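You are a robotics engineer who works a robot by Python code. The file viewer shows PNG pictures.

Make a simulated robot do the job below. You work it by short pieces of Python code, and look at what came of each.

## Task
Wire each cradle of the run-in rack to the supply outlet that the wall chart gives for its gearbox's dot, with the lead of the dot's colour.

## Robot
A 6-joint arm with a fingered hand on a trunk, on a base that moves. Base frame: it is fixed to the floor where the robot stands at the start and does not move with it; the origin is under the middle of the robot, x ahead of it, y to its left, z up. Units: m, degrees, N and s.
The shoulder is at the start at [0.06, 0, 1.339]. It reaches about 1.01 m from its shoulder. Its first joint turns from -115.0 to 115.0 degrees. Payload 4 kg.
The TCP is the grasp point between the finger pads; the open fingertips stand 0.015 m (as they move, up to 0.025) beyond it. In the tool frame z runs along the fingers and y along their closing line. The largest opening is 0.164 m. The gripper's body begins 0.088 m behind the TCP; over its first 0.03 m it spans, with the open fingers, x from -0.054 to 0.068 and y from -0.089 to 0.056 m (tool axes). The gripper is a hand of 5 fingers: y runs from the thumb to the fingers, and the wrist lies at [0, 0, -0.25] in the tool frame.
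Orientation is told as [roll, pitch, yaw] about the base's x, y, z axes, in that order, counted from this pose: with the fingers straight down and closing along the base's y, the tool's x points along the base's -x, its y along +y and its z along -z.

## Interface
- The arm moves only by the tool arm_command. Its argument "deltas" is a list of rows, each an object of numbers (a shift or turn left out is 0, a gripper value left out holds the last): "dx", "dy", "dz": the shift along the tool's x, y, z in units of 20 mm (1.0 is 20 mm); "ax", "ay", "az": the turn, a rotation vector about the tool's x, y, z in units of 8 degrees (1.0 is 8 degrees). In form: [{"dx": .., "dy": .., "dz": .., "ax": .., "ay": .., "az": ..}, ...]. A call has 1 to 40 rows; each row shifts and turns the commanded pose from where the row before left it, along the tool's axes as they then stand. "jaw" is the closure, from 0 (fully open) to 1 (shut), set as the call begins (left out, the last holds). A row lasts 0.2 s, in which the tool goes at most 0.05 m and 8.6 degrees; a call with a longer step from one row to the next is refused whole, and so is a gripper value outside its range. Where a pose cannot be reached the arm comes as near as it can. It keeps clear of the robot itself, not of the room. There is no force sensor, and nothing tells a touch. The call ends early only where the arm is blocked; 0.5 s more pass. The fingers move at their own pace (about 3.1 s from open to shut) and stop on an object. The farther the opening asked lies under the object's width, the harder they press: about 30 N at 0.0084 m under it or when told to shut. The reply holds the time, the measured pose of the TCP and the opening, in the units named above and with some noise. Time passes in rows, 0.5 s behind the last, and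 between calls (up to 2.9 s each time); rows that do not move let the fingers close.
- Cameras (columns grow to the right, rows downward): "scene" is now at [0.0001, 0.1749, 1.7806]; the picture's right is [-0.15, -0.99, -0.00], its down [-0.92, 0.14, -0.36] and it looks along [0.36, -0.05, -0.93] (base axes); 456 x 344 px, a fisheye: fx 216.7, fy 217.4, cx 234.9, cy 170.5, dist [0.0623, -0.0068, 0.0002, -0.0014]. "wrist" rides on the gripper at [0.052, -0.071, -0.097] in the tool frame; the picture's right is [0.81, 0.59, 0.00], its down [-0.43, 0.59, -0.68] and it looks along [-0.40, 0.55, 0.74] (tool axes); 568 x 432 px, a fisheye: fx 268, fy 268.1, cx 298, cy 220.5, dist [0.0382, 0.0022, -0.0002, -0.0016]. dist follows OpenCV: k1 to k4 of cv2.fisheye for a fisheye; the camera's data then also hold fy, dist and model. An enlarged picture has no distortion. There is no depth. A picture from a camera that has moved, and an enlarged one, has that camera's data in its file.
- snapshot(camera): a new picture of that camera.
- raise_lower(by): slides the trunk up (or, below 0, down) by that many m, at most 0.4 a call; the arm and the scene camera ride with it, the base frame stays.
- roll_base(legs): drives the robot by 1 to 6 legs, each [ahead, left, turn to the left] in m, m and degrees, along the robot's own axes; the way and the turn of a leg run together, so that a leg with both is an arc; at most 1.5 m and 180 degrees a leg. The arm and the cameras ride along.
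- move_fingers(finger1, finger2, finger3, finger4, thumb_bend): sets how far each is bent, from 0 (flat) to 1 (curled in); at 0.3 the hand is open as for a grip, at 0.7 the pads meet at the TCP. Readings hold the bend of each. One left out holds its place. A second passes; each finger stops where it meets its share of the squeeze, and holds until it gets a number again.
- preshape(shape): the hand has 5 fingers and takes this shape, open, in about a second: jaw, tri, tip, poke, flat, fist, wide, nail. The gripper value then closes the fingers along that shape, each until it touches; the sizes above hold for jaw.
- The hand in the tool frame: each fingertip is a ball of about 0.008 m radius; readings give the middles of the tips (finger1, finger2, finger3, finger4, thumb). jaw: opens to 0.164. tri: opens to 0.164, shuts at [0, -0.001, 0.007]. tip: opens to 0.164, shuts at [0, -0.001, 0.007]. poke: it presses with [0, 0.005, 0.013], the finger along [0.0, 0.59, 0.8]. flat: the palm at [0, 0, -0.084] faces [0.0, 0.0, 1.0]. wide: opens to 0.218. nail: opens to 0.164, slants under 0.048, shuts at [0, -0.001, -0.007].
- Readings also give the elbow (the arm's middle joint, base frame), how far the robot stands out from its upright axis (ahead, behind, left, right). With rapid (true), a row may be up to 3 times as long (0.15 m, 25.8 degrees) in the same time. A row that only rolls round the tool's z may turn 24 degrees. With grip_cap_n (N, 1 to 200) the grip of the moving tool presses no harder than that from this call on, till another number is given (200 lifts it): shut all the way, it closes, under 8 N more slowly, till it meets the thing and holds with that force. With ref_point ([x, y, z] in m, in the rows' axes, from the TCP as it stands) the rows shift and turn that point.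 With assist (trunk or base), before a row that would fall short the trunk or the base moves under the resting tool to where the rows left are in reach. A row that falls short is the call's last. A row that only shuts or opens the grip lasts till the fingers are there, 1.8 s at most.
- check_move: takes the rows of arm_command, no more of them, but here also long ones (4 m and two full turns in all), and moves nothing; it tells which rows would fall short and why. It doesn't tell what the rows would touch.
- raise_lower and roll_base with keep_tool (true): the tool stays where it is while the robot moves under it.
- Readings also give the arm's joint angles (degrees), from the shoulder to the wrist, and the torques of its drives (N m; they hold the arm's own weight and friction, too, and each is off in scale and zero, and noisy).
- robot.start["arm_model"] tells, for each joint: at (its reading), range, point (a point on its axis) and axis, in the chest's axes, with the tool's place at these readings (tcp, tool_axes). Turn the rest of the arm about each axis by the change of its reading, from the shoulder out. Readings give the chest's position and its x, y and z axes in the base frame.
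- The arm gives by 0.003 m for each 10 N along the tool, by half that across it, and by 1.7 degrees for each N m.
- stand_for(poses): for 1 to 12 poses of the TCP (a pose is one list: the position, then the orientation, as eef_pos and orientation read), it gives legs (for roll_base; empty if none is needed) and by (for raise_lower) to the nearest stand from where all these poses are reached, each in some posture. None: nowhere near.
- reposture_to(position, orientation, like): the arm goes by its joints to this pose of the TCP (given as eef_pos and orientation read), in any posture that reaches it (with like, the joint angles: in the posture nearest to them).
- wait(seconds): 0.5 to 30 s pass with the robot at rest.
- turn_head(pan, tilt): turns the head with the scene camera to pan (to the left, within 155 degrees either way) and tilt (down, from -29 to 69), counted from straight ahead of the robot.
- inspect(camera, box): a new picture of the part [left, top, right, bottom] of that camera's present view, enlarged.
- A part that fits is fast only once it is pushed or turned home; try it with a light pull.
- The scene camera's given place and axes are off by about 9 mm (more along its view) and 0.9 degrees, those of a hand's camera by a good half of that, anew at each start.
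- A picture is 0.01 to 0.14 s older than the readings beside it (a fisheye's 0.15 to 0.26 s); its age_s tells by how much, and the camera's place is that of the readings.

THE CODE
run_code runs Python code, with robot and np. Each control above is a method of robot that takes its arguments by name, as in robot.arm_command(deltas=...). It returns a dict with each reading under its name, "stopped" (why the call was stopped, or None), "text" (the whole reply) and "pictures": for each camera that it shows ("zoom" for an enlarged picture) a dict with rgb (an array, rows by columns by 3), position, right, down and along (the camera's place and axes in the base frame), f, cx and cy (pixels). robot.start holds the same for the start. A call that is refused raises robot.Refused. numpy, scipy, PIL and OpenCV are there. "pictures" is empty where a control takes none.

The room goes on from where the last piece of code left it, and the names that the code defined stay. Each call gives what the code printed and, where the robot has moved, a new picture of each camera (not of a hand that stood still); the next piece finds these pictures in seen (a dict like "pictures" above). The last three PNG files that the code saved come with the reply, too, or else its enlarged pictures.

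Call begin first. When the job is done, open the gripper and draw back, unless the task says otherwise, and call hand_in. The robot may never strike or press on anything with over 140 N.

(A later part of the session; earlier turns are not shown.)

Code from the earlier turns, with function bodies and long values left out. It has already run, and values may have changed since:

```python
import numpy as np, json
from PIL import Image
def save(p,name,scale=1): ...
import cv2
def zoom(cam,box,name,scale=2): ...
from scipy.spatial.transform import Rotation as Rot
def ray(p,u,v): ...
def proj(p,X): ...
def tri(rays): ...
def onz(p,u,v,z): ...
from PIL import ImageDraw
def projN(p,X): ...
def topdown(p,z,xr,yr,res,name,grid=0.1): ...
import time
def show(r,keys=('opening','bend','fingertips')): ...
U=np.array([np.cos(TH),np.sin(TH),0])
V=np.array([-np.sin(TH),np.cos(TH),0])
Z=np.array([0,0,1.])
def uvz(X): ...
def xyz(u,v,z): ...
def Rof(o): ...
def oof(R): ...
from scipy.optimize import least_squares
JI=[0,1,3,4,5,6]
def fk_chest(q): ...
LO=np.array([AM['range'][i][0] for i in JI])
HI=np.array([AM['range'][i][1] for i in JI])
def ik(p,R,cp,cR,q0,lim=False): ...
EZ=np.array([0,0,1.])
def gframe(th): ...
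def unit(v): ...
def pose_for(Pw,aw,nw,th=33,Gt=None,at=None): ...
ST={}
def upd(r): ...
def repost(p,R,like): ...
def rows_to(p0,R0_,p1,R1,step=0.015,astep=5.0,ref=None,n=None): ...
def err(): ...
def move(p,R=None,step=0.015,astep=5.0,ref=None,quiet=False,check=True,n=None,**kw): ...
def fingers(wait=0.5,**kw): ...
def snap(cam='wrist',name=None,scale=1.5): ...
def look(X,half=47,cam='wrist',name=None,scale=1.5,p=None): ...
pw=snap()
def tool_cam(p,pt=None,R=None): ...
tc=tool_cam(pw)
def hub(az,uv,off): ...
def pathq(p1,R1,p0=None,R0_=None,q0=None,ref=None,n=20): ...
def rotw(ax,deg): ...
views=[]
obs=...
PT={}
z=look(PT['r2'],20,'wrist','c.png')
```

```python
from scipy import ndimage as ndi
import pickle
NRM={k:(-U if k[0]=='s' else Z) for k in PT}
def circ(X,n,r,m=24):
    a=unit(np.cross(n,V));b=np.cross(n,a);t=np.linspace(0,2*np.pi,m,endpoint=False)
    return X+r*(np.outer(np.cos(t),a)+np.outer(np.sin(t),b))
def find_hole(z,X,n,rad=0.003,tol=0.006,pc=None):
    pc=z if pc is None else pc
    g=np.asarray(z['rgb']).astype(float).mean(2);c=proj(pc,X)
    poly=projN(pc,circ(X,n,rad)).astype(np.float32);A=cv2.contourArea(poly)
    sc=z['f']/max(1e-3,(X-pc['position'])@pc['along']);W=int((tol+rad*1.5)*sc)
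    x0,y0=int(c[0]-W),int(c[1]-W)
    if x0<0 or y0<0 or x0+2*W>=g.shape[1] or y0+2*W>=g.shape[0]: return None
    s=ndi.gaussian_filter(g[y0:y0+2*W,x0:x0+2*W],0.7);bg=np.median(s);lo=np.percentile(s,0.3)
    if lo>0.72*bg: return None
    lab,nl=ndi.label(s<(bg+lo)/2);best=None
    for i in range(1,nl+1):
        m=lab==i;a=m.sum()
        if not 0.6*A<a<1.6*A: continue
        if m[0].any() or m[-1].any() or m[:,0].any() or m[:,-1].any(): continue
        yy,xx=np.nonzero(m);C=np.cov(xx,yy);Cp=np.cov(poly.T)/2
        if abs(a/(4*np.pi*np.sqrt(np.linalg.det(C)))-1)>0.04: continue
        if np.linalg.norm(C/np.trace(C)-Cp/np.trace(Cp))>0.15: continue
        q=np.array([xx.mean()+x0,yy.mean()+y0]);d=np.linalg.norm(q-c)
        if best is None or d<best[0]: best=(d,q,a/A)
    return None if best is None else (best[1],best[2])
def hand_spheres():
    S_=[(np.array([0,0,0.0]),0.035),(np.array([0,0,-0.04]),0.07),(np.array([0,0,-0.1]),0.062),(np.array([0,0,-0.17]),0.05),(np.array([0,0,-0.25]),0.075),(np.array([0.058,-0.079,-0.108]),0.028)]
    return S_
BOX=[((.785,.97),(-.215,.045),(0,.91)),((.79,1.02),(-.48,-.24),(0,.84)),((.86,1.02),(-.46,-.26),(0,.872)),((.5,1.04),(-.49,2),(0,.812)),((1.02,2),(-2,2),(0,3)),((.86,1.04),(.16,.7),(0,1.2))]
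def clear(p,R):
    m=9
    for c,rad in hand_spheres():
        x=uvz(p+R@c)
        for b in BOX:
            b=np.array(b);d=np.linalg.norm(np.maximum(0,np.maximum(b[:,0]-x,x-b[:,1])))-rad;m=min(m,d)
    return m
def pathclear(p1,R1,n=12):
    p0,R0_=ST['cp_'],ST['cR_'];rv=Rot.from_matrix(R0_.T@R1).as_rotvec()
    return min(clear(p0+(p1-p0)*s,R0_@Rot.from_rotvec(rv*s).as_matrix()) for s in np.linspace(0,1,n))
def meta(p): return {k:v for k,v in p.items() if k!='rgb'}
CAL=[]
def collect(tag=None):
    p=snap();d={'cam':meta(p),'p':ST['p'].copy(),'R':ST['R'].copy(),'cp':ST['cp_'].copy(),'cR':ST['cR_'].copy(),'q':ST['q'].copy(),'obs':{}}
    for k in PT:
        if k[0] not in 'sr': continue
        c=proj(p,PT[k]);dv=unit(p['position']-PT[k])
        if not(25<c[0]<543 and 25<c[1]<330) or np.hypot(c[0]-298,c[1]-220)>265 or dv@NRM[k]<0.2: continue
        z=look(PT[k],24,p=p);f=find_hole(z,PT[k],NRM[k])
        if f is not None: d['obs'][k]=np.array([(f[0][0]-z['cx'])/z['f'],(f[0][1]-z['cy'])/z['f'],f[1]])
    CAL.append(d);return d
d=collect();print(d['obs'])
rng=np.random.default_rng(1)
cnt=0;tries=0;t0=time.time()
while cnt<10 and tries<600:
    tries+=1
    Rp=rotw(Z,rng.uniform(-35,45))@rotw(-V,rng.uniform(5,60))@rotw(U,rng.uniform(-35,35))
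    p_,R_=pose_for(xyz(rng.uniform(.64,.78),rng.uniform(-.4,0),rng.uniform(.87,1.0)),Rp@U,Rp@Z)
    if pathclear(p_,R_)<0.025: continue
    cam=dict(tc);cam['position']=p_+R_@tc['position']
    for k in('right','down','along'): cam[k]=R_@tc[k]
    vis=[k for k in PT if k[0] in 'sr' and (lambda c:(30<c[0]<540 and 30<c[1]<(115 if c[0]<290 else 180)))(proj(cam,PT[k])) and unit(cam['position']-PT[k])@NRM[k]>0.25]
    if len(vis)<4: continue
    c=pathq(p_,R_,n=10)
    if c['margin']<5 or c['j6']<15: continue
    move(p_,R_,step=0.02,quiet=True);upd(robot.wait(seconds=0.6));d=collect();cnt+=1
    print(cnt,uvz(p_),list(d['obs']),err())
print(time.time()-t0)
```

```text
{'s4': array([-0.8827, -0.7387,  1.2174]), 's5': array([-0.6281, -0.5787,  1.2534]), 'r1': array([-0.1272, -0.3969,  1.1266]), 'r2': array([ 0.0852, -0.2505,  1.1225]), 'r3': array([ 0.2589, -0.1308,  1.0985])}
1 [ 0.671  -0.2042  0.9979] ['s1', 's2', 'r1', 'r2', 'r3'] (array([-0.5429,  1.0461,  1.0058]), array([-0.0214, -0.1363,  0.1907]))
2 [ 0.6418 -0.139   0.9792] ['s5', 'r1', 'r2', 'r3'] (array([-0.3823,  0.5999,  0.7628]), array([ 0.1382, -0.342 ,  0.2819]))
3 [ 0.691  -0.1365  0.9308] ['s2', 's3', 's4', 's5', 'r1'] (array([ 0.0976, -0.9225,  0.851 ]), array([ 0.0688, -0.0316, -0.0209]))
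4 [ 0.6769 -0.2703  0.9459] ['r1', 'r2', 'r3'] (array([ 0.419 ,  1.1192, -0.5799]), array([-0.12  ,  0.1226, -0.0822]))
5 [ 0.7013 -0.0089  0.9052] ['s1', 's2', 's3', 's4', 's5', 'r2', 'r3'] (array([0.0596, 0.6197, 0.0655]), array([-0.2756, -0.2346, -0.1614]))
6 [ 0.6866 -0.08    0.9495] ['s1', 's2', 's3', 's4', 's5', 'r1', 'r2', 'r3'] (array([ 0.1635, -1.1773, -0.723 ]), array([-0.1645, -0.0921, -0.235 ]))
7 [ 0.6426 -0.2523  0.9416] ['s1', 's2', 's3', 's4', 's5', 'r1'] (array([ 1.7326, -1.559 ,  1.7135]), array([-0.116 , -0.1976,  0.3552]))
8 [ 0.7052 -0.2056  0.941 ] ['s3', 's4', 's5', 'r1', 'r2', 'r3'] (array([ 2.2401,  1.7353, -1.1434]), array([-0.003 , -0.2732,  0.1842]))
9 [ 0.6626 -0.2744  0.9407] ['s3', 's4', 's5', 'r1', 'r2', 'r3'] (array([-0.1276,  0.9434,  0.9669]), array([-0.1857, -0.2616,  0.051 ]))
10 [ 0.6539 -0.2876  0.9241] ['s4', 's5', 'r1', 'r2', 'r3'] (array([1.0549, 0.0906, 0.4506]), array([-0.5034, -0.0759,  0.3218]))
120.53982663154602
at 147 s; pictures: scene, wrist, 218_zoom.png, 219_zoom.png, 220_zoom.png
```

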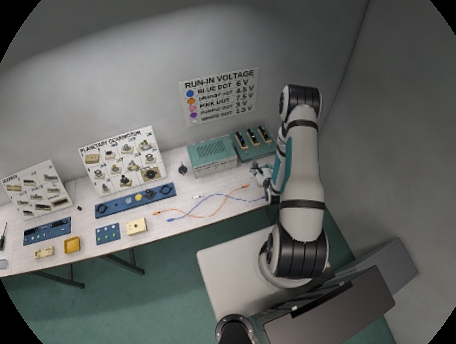

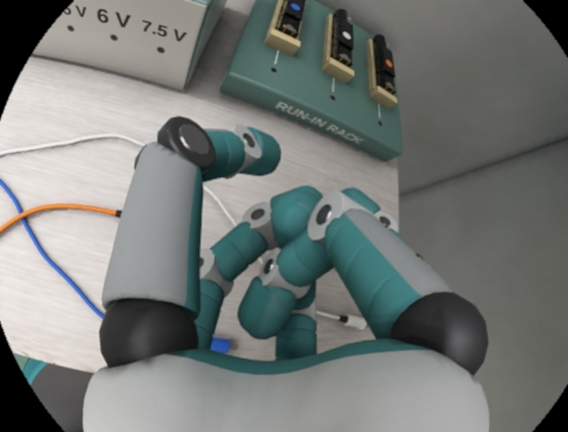

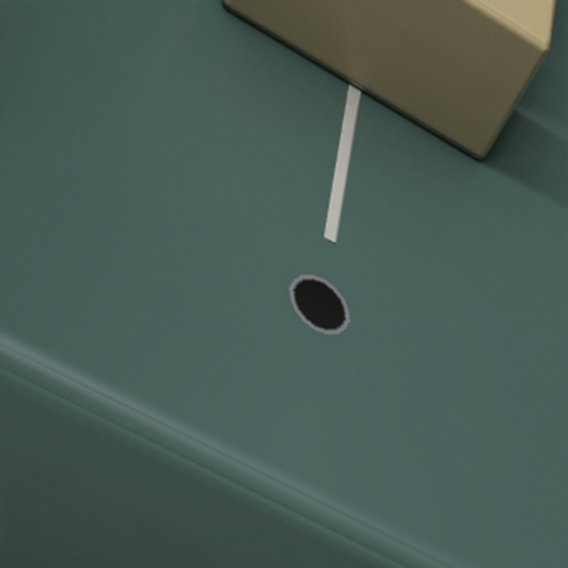

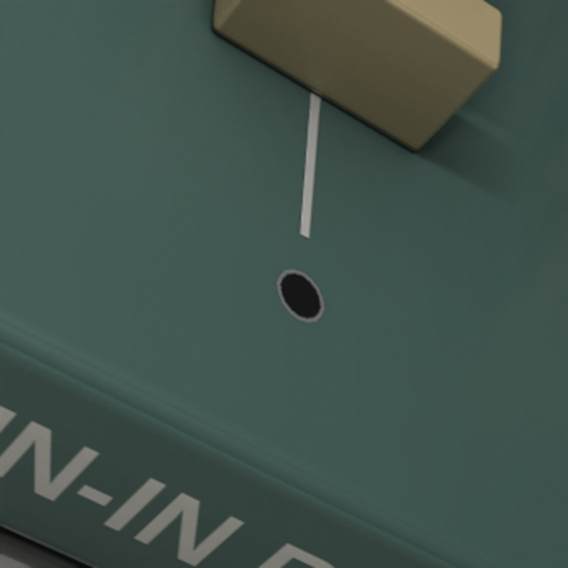

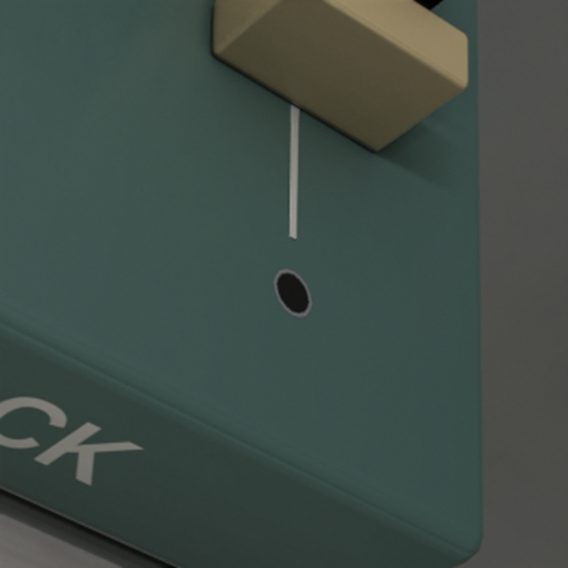

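```python
KEYS=[k for k in PT if k[0] in 'sr']
def camR(c): 
    M=np.stack([c['right'],c['down'],c['along']],1);u_,_,vt=np.linalg.svd(M);return u_@vt
def solve_cal(data,free_views=False,sp=0.0005,sr=0.001):
    def unpack(x): return x[:3],x[3:6],x[6:6+24].reshape(-1,3),x[30:].reshape(-1,6)
    def f(x):
        dt,dr,P,dv=unpack(x);res=[]
        for i,d in enumerate(data):
            Rc=camR(d['cam']);o=d['cam']['position']+Rc@dt;Rc=Rc@Rot.from_rotvec(dr).as_matrix()
            if free_views: o=o+dv[i,:3];Rc=Rot.from_rotvec(dv[i,3:]).as_matrix()@Rc
            for k,ob in d['obs'].items():
                c=Rc.T@(P[KEYS.index(k)]-o);b=unit([ob[0],ob[1],1]);e=(unit(c)-b)*np.linalg.norm(c)
                res+=list(e/0.00005)
        if free_views: res+=list((dv[:,:3]/sp).ravel())+list((dv[:,3:]/sr).ravel())
        return np.array(res)
    x0=np.r_[np.zeros(6),np.array([PT[k] for k in KEYS]).ravel(),np.zeros(6*len(data) if free_views else 0)]
    s=least_squares(f,x0,x_scale=0.001);return s,unpack(s.x)
s,(dt,dr,P,dv)=solve_cal(CAL);print('rms mm',np.sqrt(np.mean(s.fun**2)*1.5)*0.05,dt*1000,np.degrees(dr))
for k,X in zip(KEYS,P): print(k,uvz(X))
s,(dt,dr,P,dv)=solve_cal(CAL,True);nobs=sum(len(d['obs']) for d in CAL)*3;print('rms mm',np.sqrt(np.mean(s.fun[:nobs]**2)*1.5)*0.05,dt*1000,np.degrees(dr))
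cov=np.linalg.inv(s.jac.T@s.jac);print(np.sqrt(np.diag(cov))[:9]*1000)
for k,X in zip(KEYS,P): print(k,uvz(X))
print(np.c_[dv[:,:3]*1000,np.degrees(dv[:,3:])].round(2))
for d in CAL:
    t_=tool_cam(d['cam'],d['p'],d['R']);print(t_['position'],t_['along'],t_['right'])
```

```text
rms mm 0.6023867274621106 [ 0.3916 10.1229  1.2291] [0.2724 0.1209 0.0016]
s1 [ 0.7811 -0.0018  0.8526]
s2 [ 0.7813 -0.0465  0.8524]
s3 [ 0.7818 -0.0918  0.8517]
s4 [ 0.7818 -0.1365  0.8516]
s5 [ 0.7818 -0.1812  0.8515]
r1 [ 0.8226 -0.2881  0.8371]
r2 [ 0.8228 -0.3624  0.8374]
r3 [ 0.8229 -0.4366  0.8375]
rms mm 0.012148382888349178 [ 0.0823  8.6246 -0.9476] [ 0.1235  0.2052 -0.0594]
[0.6132 0.503  0.8664 1.0979 1.2233 1.427  0.6318 0.6066 0.7781]
s1 [ 0.782  -0.0003  0.8529]
s2 [ 0.7822 -0.0452  0.8528]
s3 [ 0.7823 -0.0901  0.8528]
s4 [ 0.7824 -0.135   0.8527]
s5 [ 0.7826 -0.1799  0.8527]
r1 [ 0.8236 -0.2874  0.8382]
r2 [ 0.8238 -0.3621  0.8383]
r3 [ 0.824  -0.4368  0.8384]
[[ 0.12  0.   -0.07 -0.02  0.   -0.02]
 [ 0.14 -0.97 -1.13  0.02  0.01 -0.1 ]
 [ 0.83 -0.47  0.18  0.02 -0.04  0.03]
 [ 0.21 -0.49 -0.09 -0.04 -0.    0.01]
 [-0.54 -0.12 -0.2   0.01  0.03 -0.03]
 [-0.47  0.59  0.1   0.02  0.01  0.04]
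 [ 0.69  0.58 -1.15  0.08 -0.   -0.05]
 [-0.2   0.12  0.58 -0.01 -0.05  0.08]
 [-0.82  0.84 -0.03  0.    0.05  0.03]
 [ 0.   -0.32  0.78 -0.01 -0.04 -0.01]
 [ 0.04  0.24  1.03 -0.04 -0.03  0.01]]
[ 0.052  -0.0697 -0.0991] [-0.3977  0.5463  0.7371] [0.8097 0.5868 0.0019]
[ 0.0522 -0.0714 -0.0988] [-0.3985  0.5488  0.7348] [0.8101 0.5863 0.0014]
[ 0.0512 -0.0704 -0.0975] [-0.3968  0.5492  0.7355] [ 0.8096  0.587  -0.0015]
[ 0.0506 -0.0709 -0.0977] [-0.3979  0.549   0.7351] [ 0.8084  0.5885 -0.0018]
[ 0.0516 -0.0704 -0.0967] [-0.3975  0.5473  0.7364] [0.8091 0.5876 0.    ]
[ 0.0516 -0.0701 -0.0962] [-0.3975  0.549   0.7353] [ 0.8089  0.5879 -0.0018]
[ 0.0529 -0.0691 -0.0987] [-0.3966  0.5477  0.7367] [0.8102 0.5862 0.0004]
[ 0.0509 -0.0703 -0.0975] [-0.398   0.548   0.7358] [ 0.8089  0.588  -0.0005]
[ 0.054  -0.0687 -0.0969] [-0.3975  0.5483  0.7358] [ 0.8086  0.5884 -0.0015]
[ 0.0516 -0.0687 -0.0974] [-0.3994  0.5474  0.7354] [0.8087 0.5882 0.0013]
[ 0.051  -0.0685 -0.0975] [-0.4003  0.5461  0.7358] [0.8083 0.5889 0.0027]
at 147 s; pictures: none, as the robot has not moved
```

```python
T0=np.array([0.052,-0.071,-0.097]);C0=camR({'right':np.array([0.8092,0.5875,0]),'down':np.array([0,0,0.]),'along':np.array([0,0,0.])}) if False else None
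al=unit([-0.3979,0.5480,0.7358]);rt=unit([0.8091,0.5876,0]);rt=unit(rt-(rt@al)*al);C0=np.stack([rt,np.cross(al,rt),al],1)
def withpose(d,p,R):
    e=dict(d);c=dict(d['cam']);c['position']=p+R@T0;M=R@C0;c['right'],c['down'],c['along']=M.T;e['cam']=c;return e
for nm,data in [('cam',CAL),('eef',[withpose(d,d['p'],d['R']) for d in CAL]),('cmd',[withpose(d,d['cp'],d['cR']) for d in CAL])]:
    s,(dt,dr,P,dv)=solve_cal(data,True);print(nm,dt*1000,np.degrees(dr),'dv rms',(dv[:,:3].std(0)*1000).round(2),np.degrees(dv[:,3:].std(0)).round(3),'pitch',np.linalg.norm(P[4]-P[0])/4,np.linalg.norm(P[7]-P[5])/2,uvz(P[2]))
for i in range(6):
    upd(robot.wait(seconds=0.5));p=snap();print(ST['p'],ST['r']['orientation'],p['position'],p['along'])
```

```text
cam [ 0.0823  8.6246 -0.9476] [ 0.1235  0.2052 -0.0594] dv rms [0.48 0.52 0.65] [0.032 0.029 0.046] pitch 0.044893033011601954 0.07466542814796041 [ 0.7823 -0.0901  0.8528]
eef [ 0.7787  8.9499 -1.0009] [ 0.1256  0.1748 -0.1597] dv rms [0.41 0.56 0.4 ] [0.034 0.015 0.051] pitch 0.04485011964890054 0.0745939422047713 [ 0.7828 -0.0897  0.8532]
cmd [ 0.3374 10.0357 -1.9464] [ 0.2308  0.0138 -0.4463] dv rms [0.68 0.54 0.86] [0.081 0.06  0.125] pitch 0.04495940772615236 0.07556925598990845 [ 0.7811 -0.088   0.8525]
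[ 0.5206 -0.4903  0.9247] [-30.5, 54.4, 112.7] [ 0.5036 -0.4248  1.0352] [ 0.1065 -0.506  -0.856 ]
[ 0.5206 -0.4903  0.9247] [-30.5, 54.4, 112.7] [ 0.5036 -0.4248  1.0352] [ 0.1065 -0.506  -0.856 ]
[ 0.5206 -0.4903  0.9247] [-30.5, 54.4, 112.7] [ 0.5036 -0.4248  1.0352] [ 0.1065 -0.506  -0.856 ]
[ 0.5206 -0.4903  0.9247] [-30.5, 54.4, 112.7] [ 0.5036 -0.4248  1.0352] [ 0.1065 -0.506  -0.856 ]
[ 0.5206 -0.4903  0.9246] [-30.5, 54.4, 112.7] [ 0.5036 -0.4248  1.0352] [ 0.1065 -0.5059 -0.856 ]
[ 0.5206 -0.4903  0.9246] [-30.5, 54.4, 112.7] [ 0.5036 -0.4248  1.0352] [ 0.1065 -0.5059 -0.856 ]
at 150 s; pictures: scene, wrist
```

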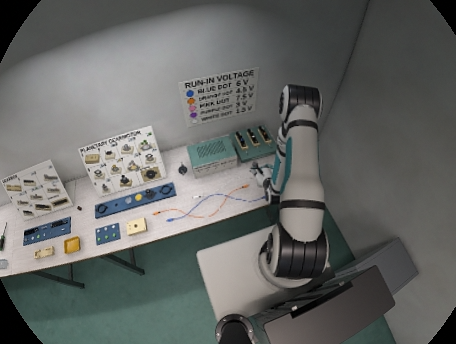

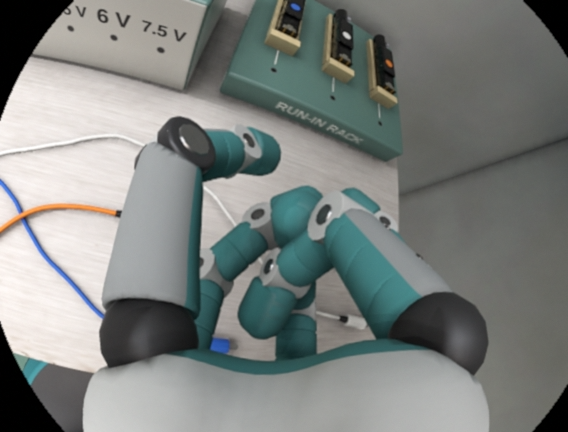

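```python
def avgpose(cam,p,R):
    Rc=camR(cam)@C0.T;pc=cam['position']-Rc@T0
    Rm=Rc@Rot.from_rotvec(0.35*Rot.from_matrix(Rc.T@R).as_rotvec()).as_matrix()
    return (pc+p)/2,Rm
data=[withpose(d,*avgpose(d['cam'],d['p'],d['R'])) for d in CAL]
s,(dt,dr,P,dv)=solve_cal(data,True,0.00035,0.0007);print(dt*1000,np.degrees(dr),(dv[:,:3].std(0)*1000).round(2),np.degrees(dv[:,3:].std(0)).round(3),np.linalg.norm(P[4]-P[0])/4,np.linalg.norm(P[7]-P[5])/2)
TC=T0+C0@dt;CC=C0@Rot.from_rotvec(dr).as_matrix();print(TC)
for k,X in zip(KEYS,P): PT[k]=X;print(k,uvz(X))
def fix(p,pose=None):
    pt,R=avgpose(p,ST['p'],ST['R']) if pose is None else pose
    q=dict(p);q['position']=pt+R@TC;q['right'],q['down'],q['along']=(R@CC).T;q['tool']=(pt,R);return q
def intool(p):
    q=dict(p);q['position']=TC.copy();q['right'],q['down'],q['along']=CC.T;return q
tc=intool(snap())
for nm,az,uv,off in [('thPIP',270,(291,209),.009),('thDIP',270,(373,209),.008),('f1PIP',-18,(487,321),.009),('f1DIP',-18,(403,398),.008),('f4DIP',198,(387,322),.008),('f4PIP',198,(303,392),.009),('f2DIP',54,(578,333),.008)]:
    print(nm,hub(az,uv,off))
def overlay(p,pts,name,scale=2,rad=None,pc=None):
    im=Image.fromarray(np.asarray(p['rgb']).astype(np.uint8));im=im.resize((int(im.width*scale),int(im.height*scale)),Image.LANCZOS);d=ImageDraw.Draw(im);pc=p if pc is None else pc
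    for X in pts:
        X=np.array(X);c=(proj(pc,X)+.5)*scale-.5;d.line([c[0]-4,c[1],c[0]+4,c[1]],fill=(255,0,0));d.line([c[0],c[1]-4,c[0],c[1]+4],fill=(255,0,0))
        if rad:
            v=unit(X-pc['position']);cc=(projN(pc,circ(X,v,rad))+.5)*scale-.5;d.polygon([tuple(a) for a in cc],outline=(255,255,0))
    im.save(name)
z=robot.inspect(camera='wrist',box=[150,100,410,360])['pictures']['zoom']
overlay(intool(z),ST['r']['fingertips'],'a.png',1.6,0.008)
```

```text
[ 0.4418  8.8588 -0.9277] [ 0.14    0.1632 -0.1049] [0.36 0.3  0.33] [0.024 0.021 0.031] 0.04486810464432413 0.07462328936484407
[ 0.0489 -0.066  -0.1037]
s1 [ 0.7822 -0.      0.8531]
s2 [ 0.7823 -0.0449  0.8531]
s3 [ 0.7825 -0.0898  0.853 ]
s4 [ 0.7827 -0.1347  0.853 ]
s5 [ 0.7828 -0.1795  0.8529]
r1 [ 0.8239 -0.2869  0.8384]
r2 [ 0.8242 -0.3616  0.8384]
r3 [ 0.8244 -0.4362  0.8385]
thPIP [ 0.0587 -0.0392]
thDIP [ 0.0414 -0.0098]
f1PIP [ 0.0281 -0.0416]
f1DIP [-0.0065 -0.0393]
f4DIP [ 0.0152 -0.0134]
f4PIP [ 0.0383 -0.036 ]
f2DIP [ 0.0447 -0.0082]
at 150 s; pictures: a.png
```

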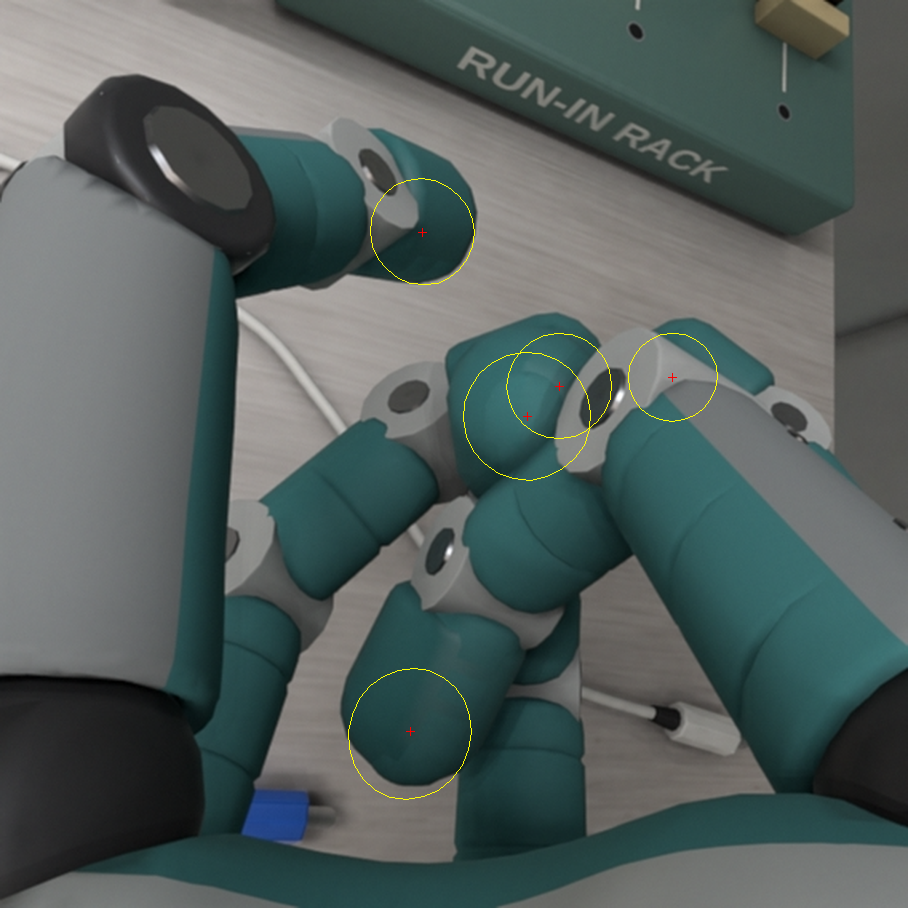

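```python
def fix0(p):
    Rc=camR(p)@C0.T;return fix(p,(p['position']-Rc@T0,Rc))
X,e=tri([ray(fix0(views[0]),56-.25,118-.25),ray(fix0(views[1]),118-.25,167-.25)]);print(uvz(X),e)
WL=onz(fix0(views[0]),66.5,127,0.805);print(uvz(WL),uvz(onz(fix0(views[0]),56,118,0.805)),uvz(onz(fix0(views[0]),78,137,0.805)))
THG=30
p1,R1=pose_for(xyz(.68,-.12,.95),rotw(-V,10)@U,Z,THG);print(pathq(p1,R1),pathclear(p1,R1))
move(p1,R1,step=0.02)
p2,R2=pose_for(WL+0.085*Z,V,Z,THG);print(pathq(p2,R2),pathclear(p2,R2))
```

```text
[0.6759 0.0721 0.8102] [0.000292157795085338, 0.00029215779508520126]
[0.6731 0.0555 0.805 ] [0.6762 0.0747 0.805 ] [0.6696 0.0352 0.805 ]
{'q': array([  0.5828,  47.8365,   0.    , 131.7303,  -0.561 , -39.6316, 108.0685]), 'margin': np.float64(10.893767026179688), 'j6': np.float64(39.631639159425404), 'jump': np.float64(1.9171347735183133)} 0.06240970566992837
G [ 0.6802 -0.1188  0.9518] err mm [0.2 1.2 1.8] deg [-0.42 -0.18 -0.06] q [  0.3  47.5   0.  132.1  -0.1 -40.  107.7]
{'q': array([  -4.6946,   60.3865,    0.    ,  100.7327, -115.6147,  -33.6186,  143.4413]), 'margin': np.float64(15.791507517368785), 'j6': np.float64(29.049335836202715), 'jump': np.float64(6.8508966996752605)} 0.04339746800505313
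at 152 s; pictures: scene, wrist
```

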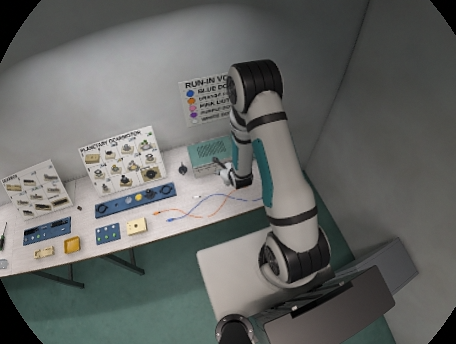

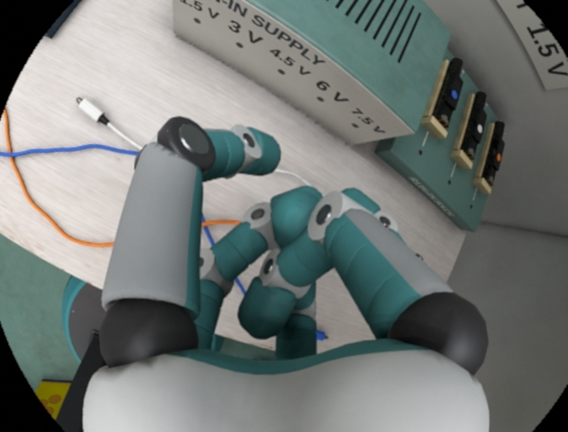

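```python
def go(Pw,aw,nw=Z,th=None,step=0.02,minclear=0.015,settle=0.5,**kw):
    p1,R1=pose_for(Pw,aw,nw,THG if th is None else th);c=pathq(p1,R1);cl=pathclear(p1,R1)
    if c['margin']<1 or c['j6']<6 or cl<minclear: print(c,cl);raise RuntimeError('path')
    move(p1,R1,step=step,**kw)
    if settle: upd(robot.wait(seconds=settle))
WL=xyz(.673,.055,.808)
PV=[]
for i,(off,yaw) in enumerate([((-.02,-.05,.07),0),((.03,-.04,.07),-50),((-.06,-.02,.07),-80)]):
    go(WL+xyz(*off),rotw(Z,yaw)@V)
    p=fix(snap());z=look(WL,45,p=p,name='v%d.png'%i,scale=1.6);PV.append(fix(z))
```

```text
G [0.652  0.0067 0.8766] err mm [-0.9  1.8 -1.4] deg [-0.08  0.05  0.06] q [   1.2   60.7    0.   104.1 -115.3  -33.6  136.2]
G [0.7039 0.0141 0.879 ] err mm [ 1.  -0.9  1. ] deg [0.16 0.09 0.15] q [ -6.3  58.2   0.  112.7 -45.8 -23.  121.4]
G [0.6141 0.0337 0.8784] err mm [ 1.  -1.3  0.4] deg [-0.27 -0.08  0.16] q [-23.3  55.8   0.  127.8  12.2 -33.7 109.2]
at 162 s; pictures: scene, wrist, v0.png, v1.png, v2.png
```

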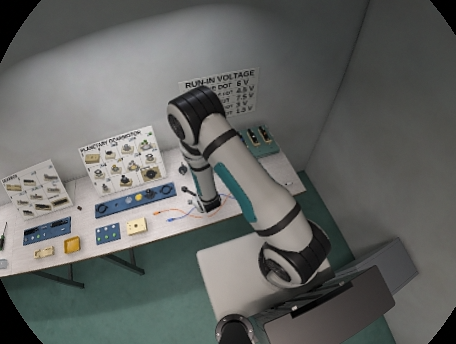

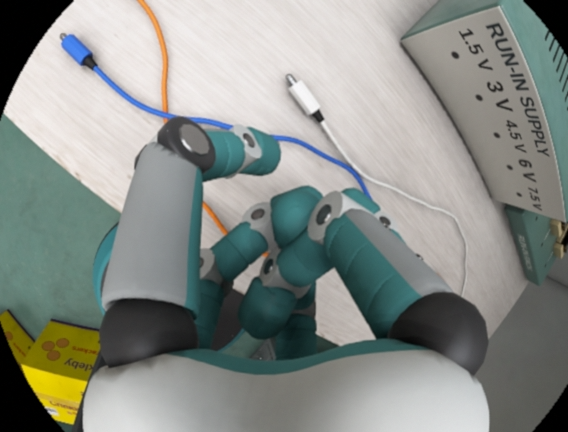

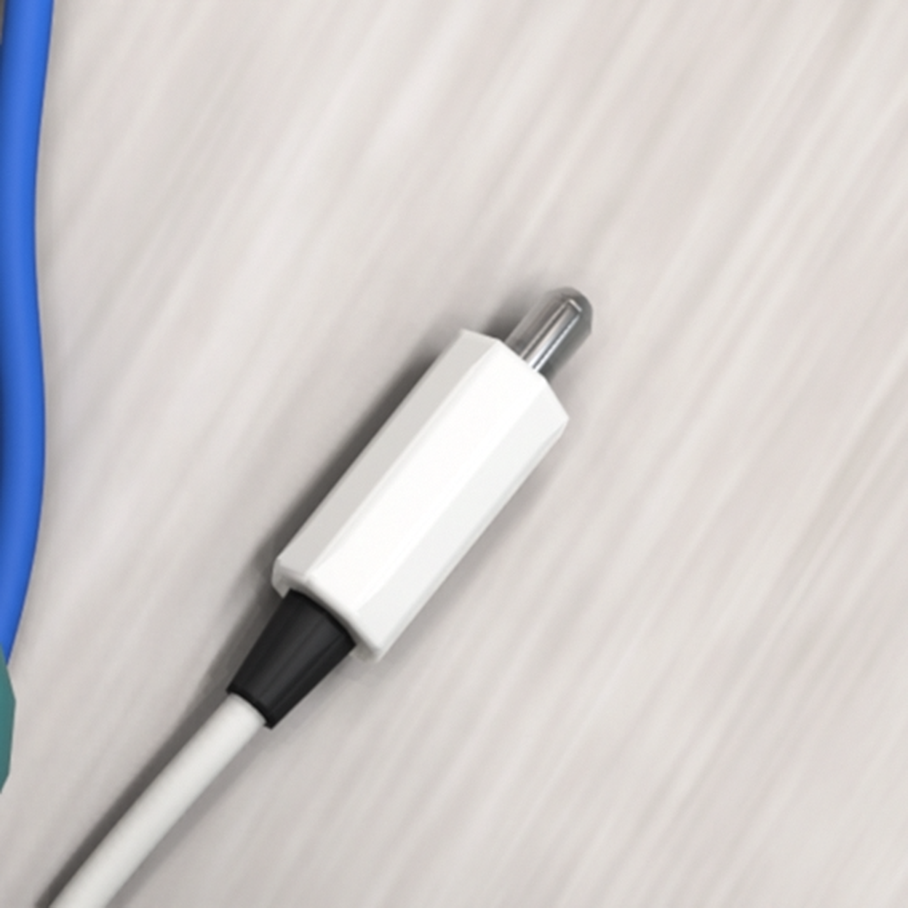

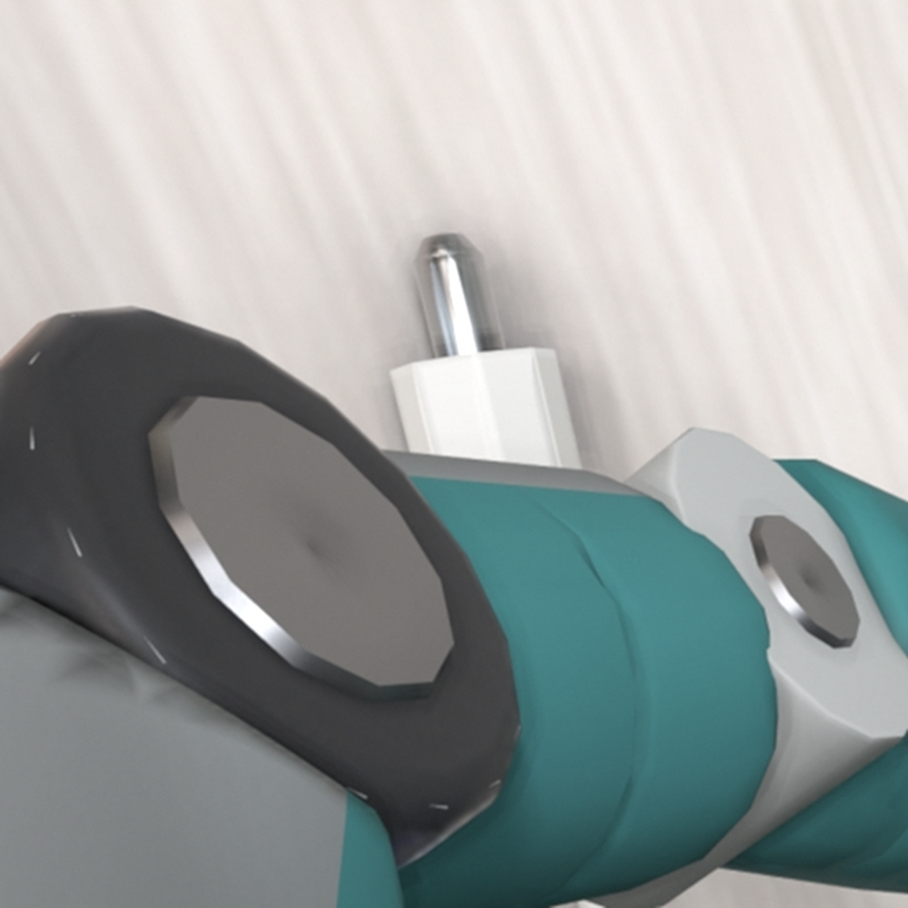

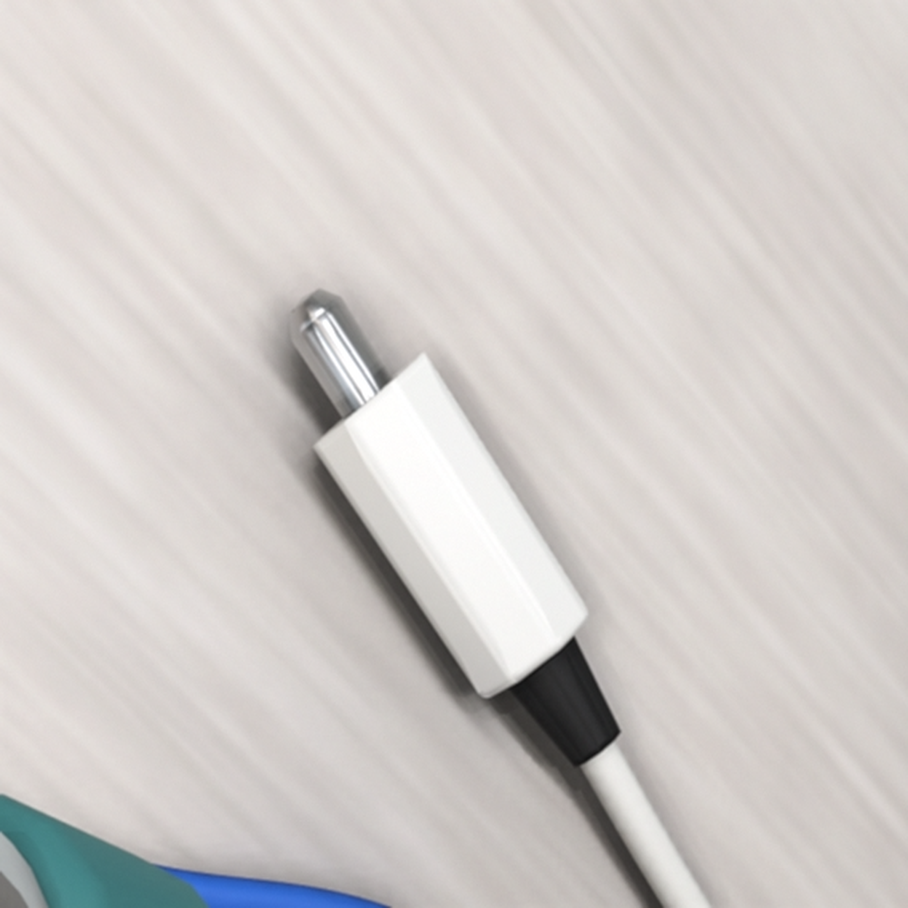

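```python
def px(a,s=1.6): return (np.array(a,float)+.5)/s-.5
tip,e=tri([ray(PV[0],*px((577,297))),ray(PV[1],*px((445,240))),ray(PV[2],*px((313,297)))]);print(uvz(tip),e)
end,e=tri([ray(PV[0],*px((250,708))),ray(PV[2],*px((600,749)))]);print(uvz(end),e,np.linalg.norm(tip-end))
PM=dict(rp=.00275,lp=.011,ch=.002,rt=.0015,af=.006,lb=.026,r1=.004,r2=.0027,lr=.010)
def plug_lines(S_,a,up,M=PM,roll=0):
    a=unit(a);n=unit(up-(up@a)*a);b=np.cross(a,n);L=[]
    def ring(s,r,m,ph=0):
        t=np.arange(m+1)*2*np.pi/m+ph;return S_+s*a+r*(np.outer(np.cos(t),n)+np.outer(np.sin(t),b))
    rv=M['af']/np.cos(np.pi/8);f=ring(0,rv,8,np.pi/8+roll);k=ring(-M['lb'],rv,8,np.pi/8+roll)
    L+=[f,k]+[np.array([f[i],k[i]]) for i in range(8)]
    L+=[ring(0,M['rp'],24),ring(M['lp']-M['ch'],M['rp'],24),ring(M['lp'],M['rt'],24),ring(-M['lb'],M['r1'],24),ring(-M['lb']-M['lr'],M['r2'],24)]
    return L
def draw(p,L,name,scale=1.6,pts=(),col=(255,0,0)):
    im=Image.fromarray(np.asarray(p['rgb']).astype(np.uint8));im=im.resize((int(im.width*scale),int(im.height*scale)),Image.LANCZOS);d=ImageDraw.Draw(im)
    for l in L:
        c=(projN(p,np.array(l))+.5)*scale-.5;d.line([tuple(x) for x in c],fill=col)
    for X in pts:
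        c=(proj(p,X)+.5)*scale-.5;d.line([c[0]-6,c[1],c[0]+6,c[1]],fill=(255,255,0));d.line([c[0],c[1]-6,c[0],c[1]+6],fill=(255,255,0))
    im.save(name)
a=unit(tip-end);print(uvz(a))
for i in range(3): draw(PV[i],plug_lines(tip-a*PM['lp'],a,Z),'v%d.png'%i)
```

```text
[0.6759 0.0744 0.8082] [0.0009935785359940668, 0.0007405110883670121, 0.00038967778671452794]
[0.6677 0.0308 0.8106] [2.196345305427951e-05, 2.196345305462713e-05] 0.04440677199836862
[ 0.185   0.9812 -0.0544]
at 162 s; pictures: v0.png, v1.png, v2.png
```

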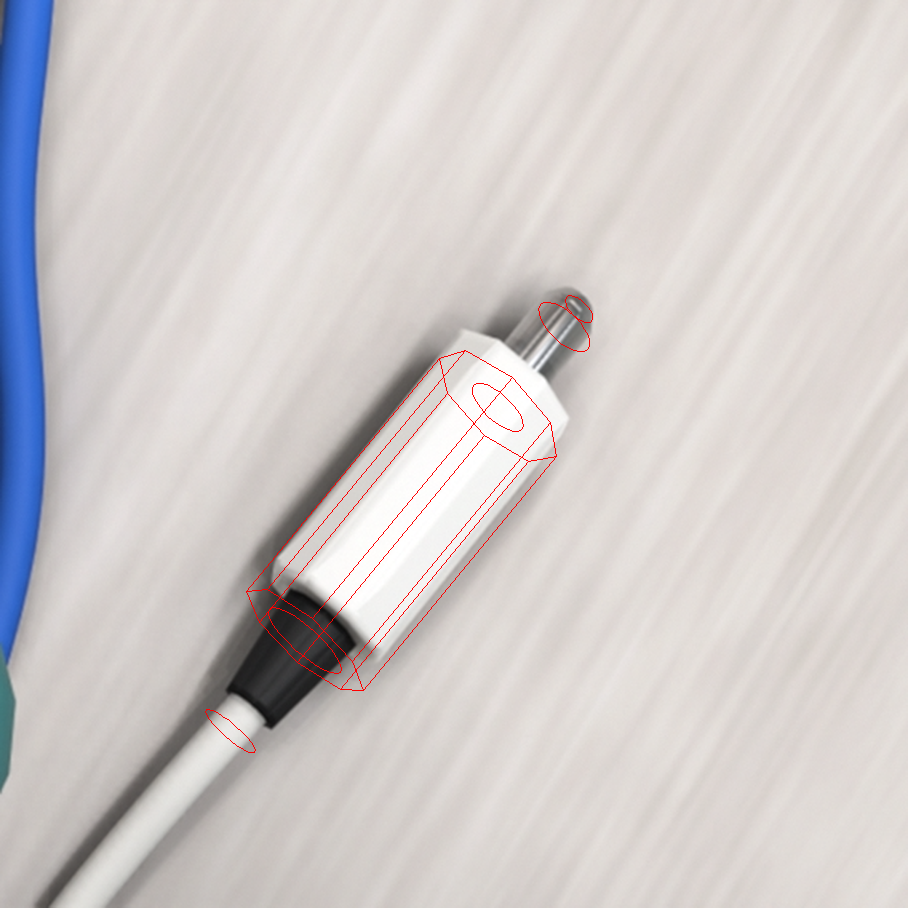

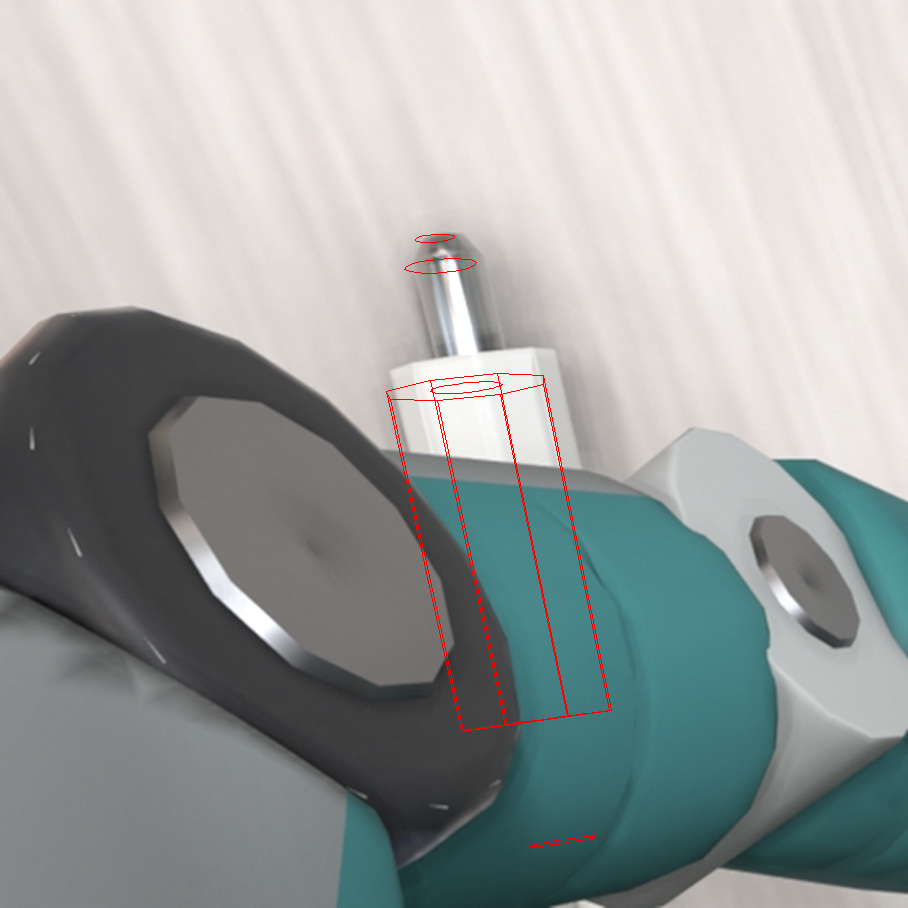

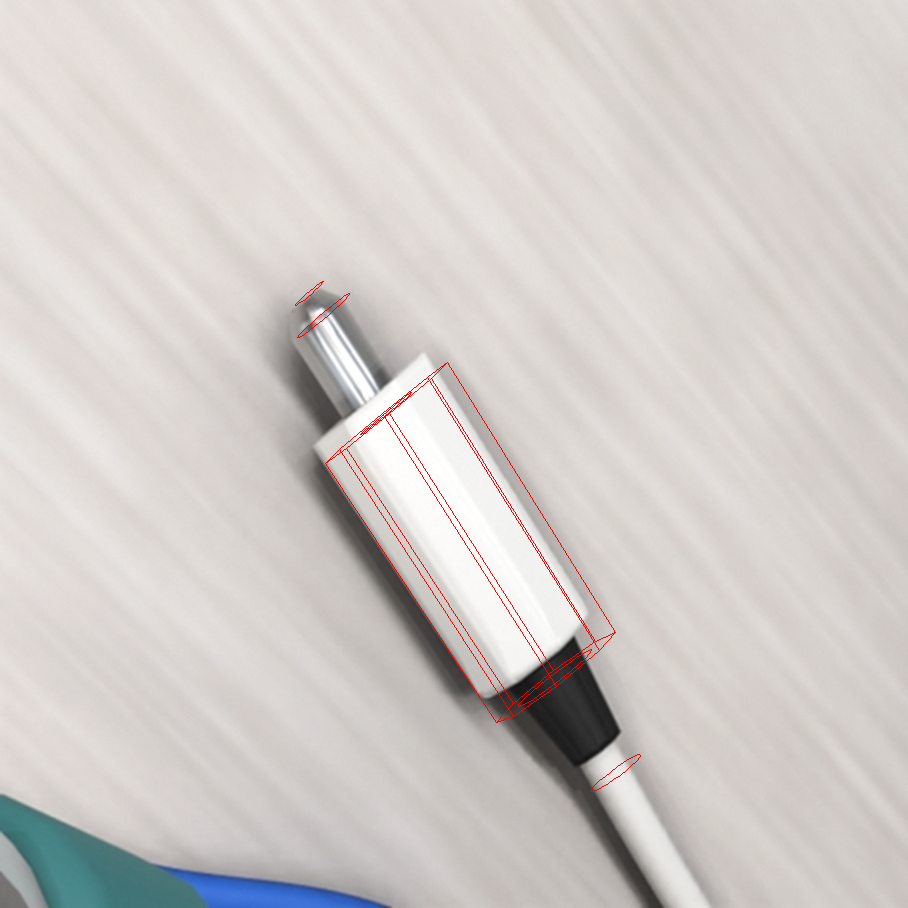

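```python
def frame_of(a,up):
    a=unit(a);n=unit(up-(up@a)*a);return a,n,np.cross(a,n)
def plug_edges(cam,S_,a,up,roll,M,topo=None):
    """list of (name, P0, P1); topo fixes which vertices are used"""
    a,n,b=frame_of(a,up);o=cam['position'];rv=M['af']/np.cos(np.pi/8)
    t=np.arange(8)*np.pi/4+np.pi/8+roll;D=np.outer(np.cos(t),n)+np.outer(np.sin(t),b)
    F=S_+rv*D;K=F-M['lb']*a
    if topo is None:
        fn=[unit(D[i]+D[(i+1)%8]) for i in range(8)];cs=[fn[i]@unit(o-F[i]) for i in range(8)]
        topo=(cs,(o-S_)@a)
    cs,ahead=topo;E=[]
    for i in range(8):
        v0,v1=cs[i-1]>0,cs[i]>0;j=(i+1)%8
        if v0!=v1: E.append(('sil',F[i]-0.0008*a,K[i]+0.002*a))
        elif v0 and v1 and min(cs[i-1],cs[i])>0.3: E.append(('crease',F[i]-0.0008*a,K[i]+0.002*a))
        if (ahead<=0 and cs[i]>0.25) or (ahead>0 and cs[i]<-0.25): E.append(('front',F[i]+.15*(F[j]-F[i]),F[j]+.15*(F[i]-F[j])))
    def sil(s0,r0,s1,r1,nm):
        c=S_+a*(s0+s1)/2;w=unit(np.cross(a,o-c))
        for sg in(1,-1): E.append((nm,S_+a*s0+sg*r0*w,S_+a*s1+sg*r1*w))
    sil(0.003,M['rp'],M['lp']-M['ch']-0.0004,M['rp'],'pin')
    k=(M['r2']-M['r1'])/M['lr'];sil(-M['lb']-0.002,M['r1']+k*0.002,-M['lb']-M['lr']+0.001,M['r2']-k*0.001,'boot')
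    # tip outline and boot end
    c=S_+a*M['lp'];w=unit(np.cross(a,o-c));m=np.cross(w,a);m=m*np.sign(m@(o-c));sg=-1 if (o-c)@a>0 else 1
    E.append(('tip',c+M['rt']*(sg*.95*m+.3*w),c+M['rt']*(sg*.95*m-.3*w)))
    c=S_-a*(M['lb']+M['lr']);E.append(('bootend',c+M['r2']*(.95*m+.3*w),c+M['r2']*(.95*m-.3*w)))
    c=S_-a*(M['lb']);E.append(('rear',c+M['r1']*(.95*m+.3*w),c+M['r1']*(.95*m-.3*w)))
    return E,topo
def measure_edges(cam,E,w,mask=None,use=None,minstr=2.0):
    img=cam.get('_f')
    if img is None: img=cam['_f']=cv2.GaussianBlur(np.asarray(cam['rgb']).astype(np.float32),(0,0),0.8)
    out=[]
    for ei,(nm,P0,P1) in enumerate(E):
        if use is not None and nm not in use: continue
        c0,c1=proj(cam,P0),proj(cam,P1);L=np.linalg.norm(c1-c0);tv=(c1-c0)/L;nv=np.array([-tv[1],tv[0]]);m=max(2,int(L/10))
        for s in (np.arange(m)+.5)/m:
            c=c0+(c1-c0)*s
            if not(w+3<c[0]<img.shape[1]-w-3 and w+3<c[1]<img.shape[0]-w-3): continue
            if mask is not None and mask[int(c[1]),int(c[0])]: continue
            k=np.arange(-w,w+.01,.25);pts=c+k[:,None,None]*nv+np.arange(-3,4)[None,:,None]*tv
            pr=cv2.remap(img,pts[...,0].astype(np.float32),pts[...,1].astype(np.float32),cv2.INTER_LINEAR).mean(1)
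            g=np.linalg.norm(ndi.gaussian_filter1d(pr,2,axis=0,order=1),axis=1)*4/np.sqrt(3)
            i=np.argmax(g*np.exp(-.5*(k/(w*.8))**2))
            while 0<i<len(k)-1 and max(g[i-1],g[i+1])>g[i]: i+=1 if g[i+1]>g[i-1] else -1
            if g[i]<minstr or i in(0,len(k)-1): continue
            out.append((ei,c+k[i]*nv,nm))
    return out
def edge_res(cam,E,ms):
    C=[(proj(cam,e[1]),proj(cam,e[2])) for e in E];r=[]
    for ei,q,nm in ms:
        c0,c1=C[ei];tv=unit(c1-c0);r.append((q-c0)@np.array([-tv[1],tv[0]]))
    return np.array(r)
def draw_fit(cam,E,ms,name,scale=1.6,extra=(),pts=()):
    draw(cam,[[e[1],e[2]] for e in E]+list(extra),name,scale,pts);im=Image.open(name);d=ImageDraw.Draw(im)
    for ei,q,nm in ms:
        c=(q+.5)*scale-.5;d.ellipse([c[0]-1.5,c[1]-1.5,c[0]+1.5,c[1]+1.5],fill=(0,255,0))
    im.save(name)
PM=dict(rp=.00275,lp=.0092,ch=.0018,rt=.0012,af=.0059,lb=.0255,r1=.0040,r2=.0025,lr=.0092)
DK=['rp','lp','af','lb','r1','r2','lr']
a0=unit(xyz(.185,.98,0));S0=xyz(.6737,.0650,.8095)
x=np.r_[np.zeros(6),[PM[k] for k in DK],np.zeros(9)]
def unp(x):
    M=dict(PM);M.update(dict(zip(DK,x[6:13])));_,n,b=frame_of(a0,Z)
    return S0+x[:3],unit(a0+x[3]*n*50+x[4]*b*50),x[5]*50,M,x[13:].reshape(3,3)
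m1=np.zeros((568,568),bool);m1[275:]=True;masks=[None,m1,None]
for w in [10,8,5,4,3,3]:
    S_,a,ro,M,off=unp(x);ED=[plug_edges(PV[i],S_+off[i],a,Z,ro,M) for i in range(3)];MS=[measure_edges(PV[i],ED[i][0],w,masks[i],minstr=1.0) for i in range(3)]
    def f(x):
        S_,a,ro,M,off=unp(x)
        return np.concatenate([edge_res(PV[i],plug_edges(PV[i],S_+off[i],a,Z,ro,M,ED[i][1])[0],MS[i]) for i in range(3)]+[off.ravel()/0.0006])
    s=least_squares(f,x,x_scale=.001,loss='soft_l1',f_scale=0.7);x=s.x
S_,a,ro,M,off=unp(x);print(uvz(S_),uvz(a),np.degrees(ro),{k:round(v*1000,2) for k,v in M.items()},off*1000,np.median(abs(s.fun)))
for i in range(3): draw_fit(PV[i],plug_edges(PV[i],S_+off[i],a,Z,ro,M)[0],MS[i],'v%d.png'%i)
```

```text
[0.6737 0.0656 0.8085] [ 0.1588  0.9873 -0.0096] 17.32636316713826 {'rp': np.float64(2.49), 'lp': np.float64(9.08), 'ch': 1.8, 'rt': 1.2, 'af': np.float64(5.72), 'lb': np.float64(25.32), 'r1': np.float64(3.8), 'r2': np.float64(2.52), 'lr': np.float64(10.09)} [[-0.0424  0.1905  0.6609]
 [ 0.3027  0.0006 -1.9608]
 [-0.2324 -0.1913  0.0567]] 0.2666137810260951
at 162 s; pictures: v0.png, v1.png, v2.png
```

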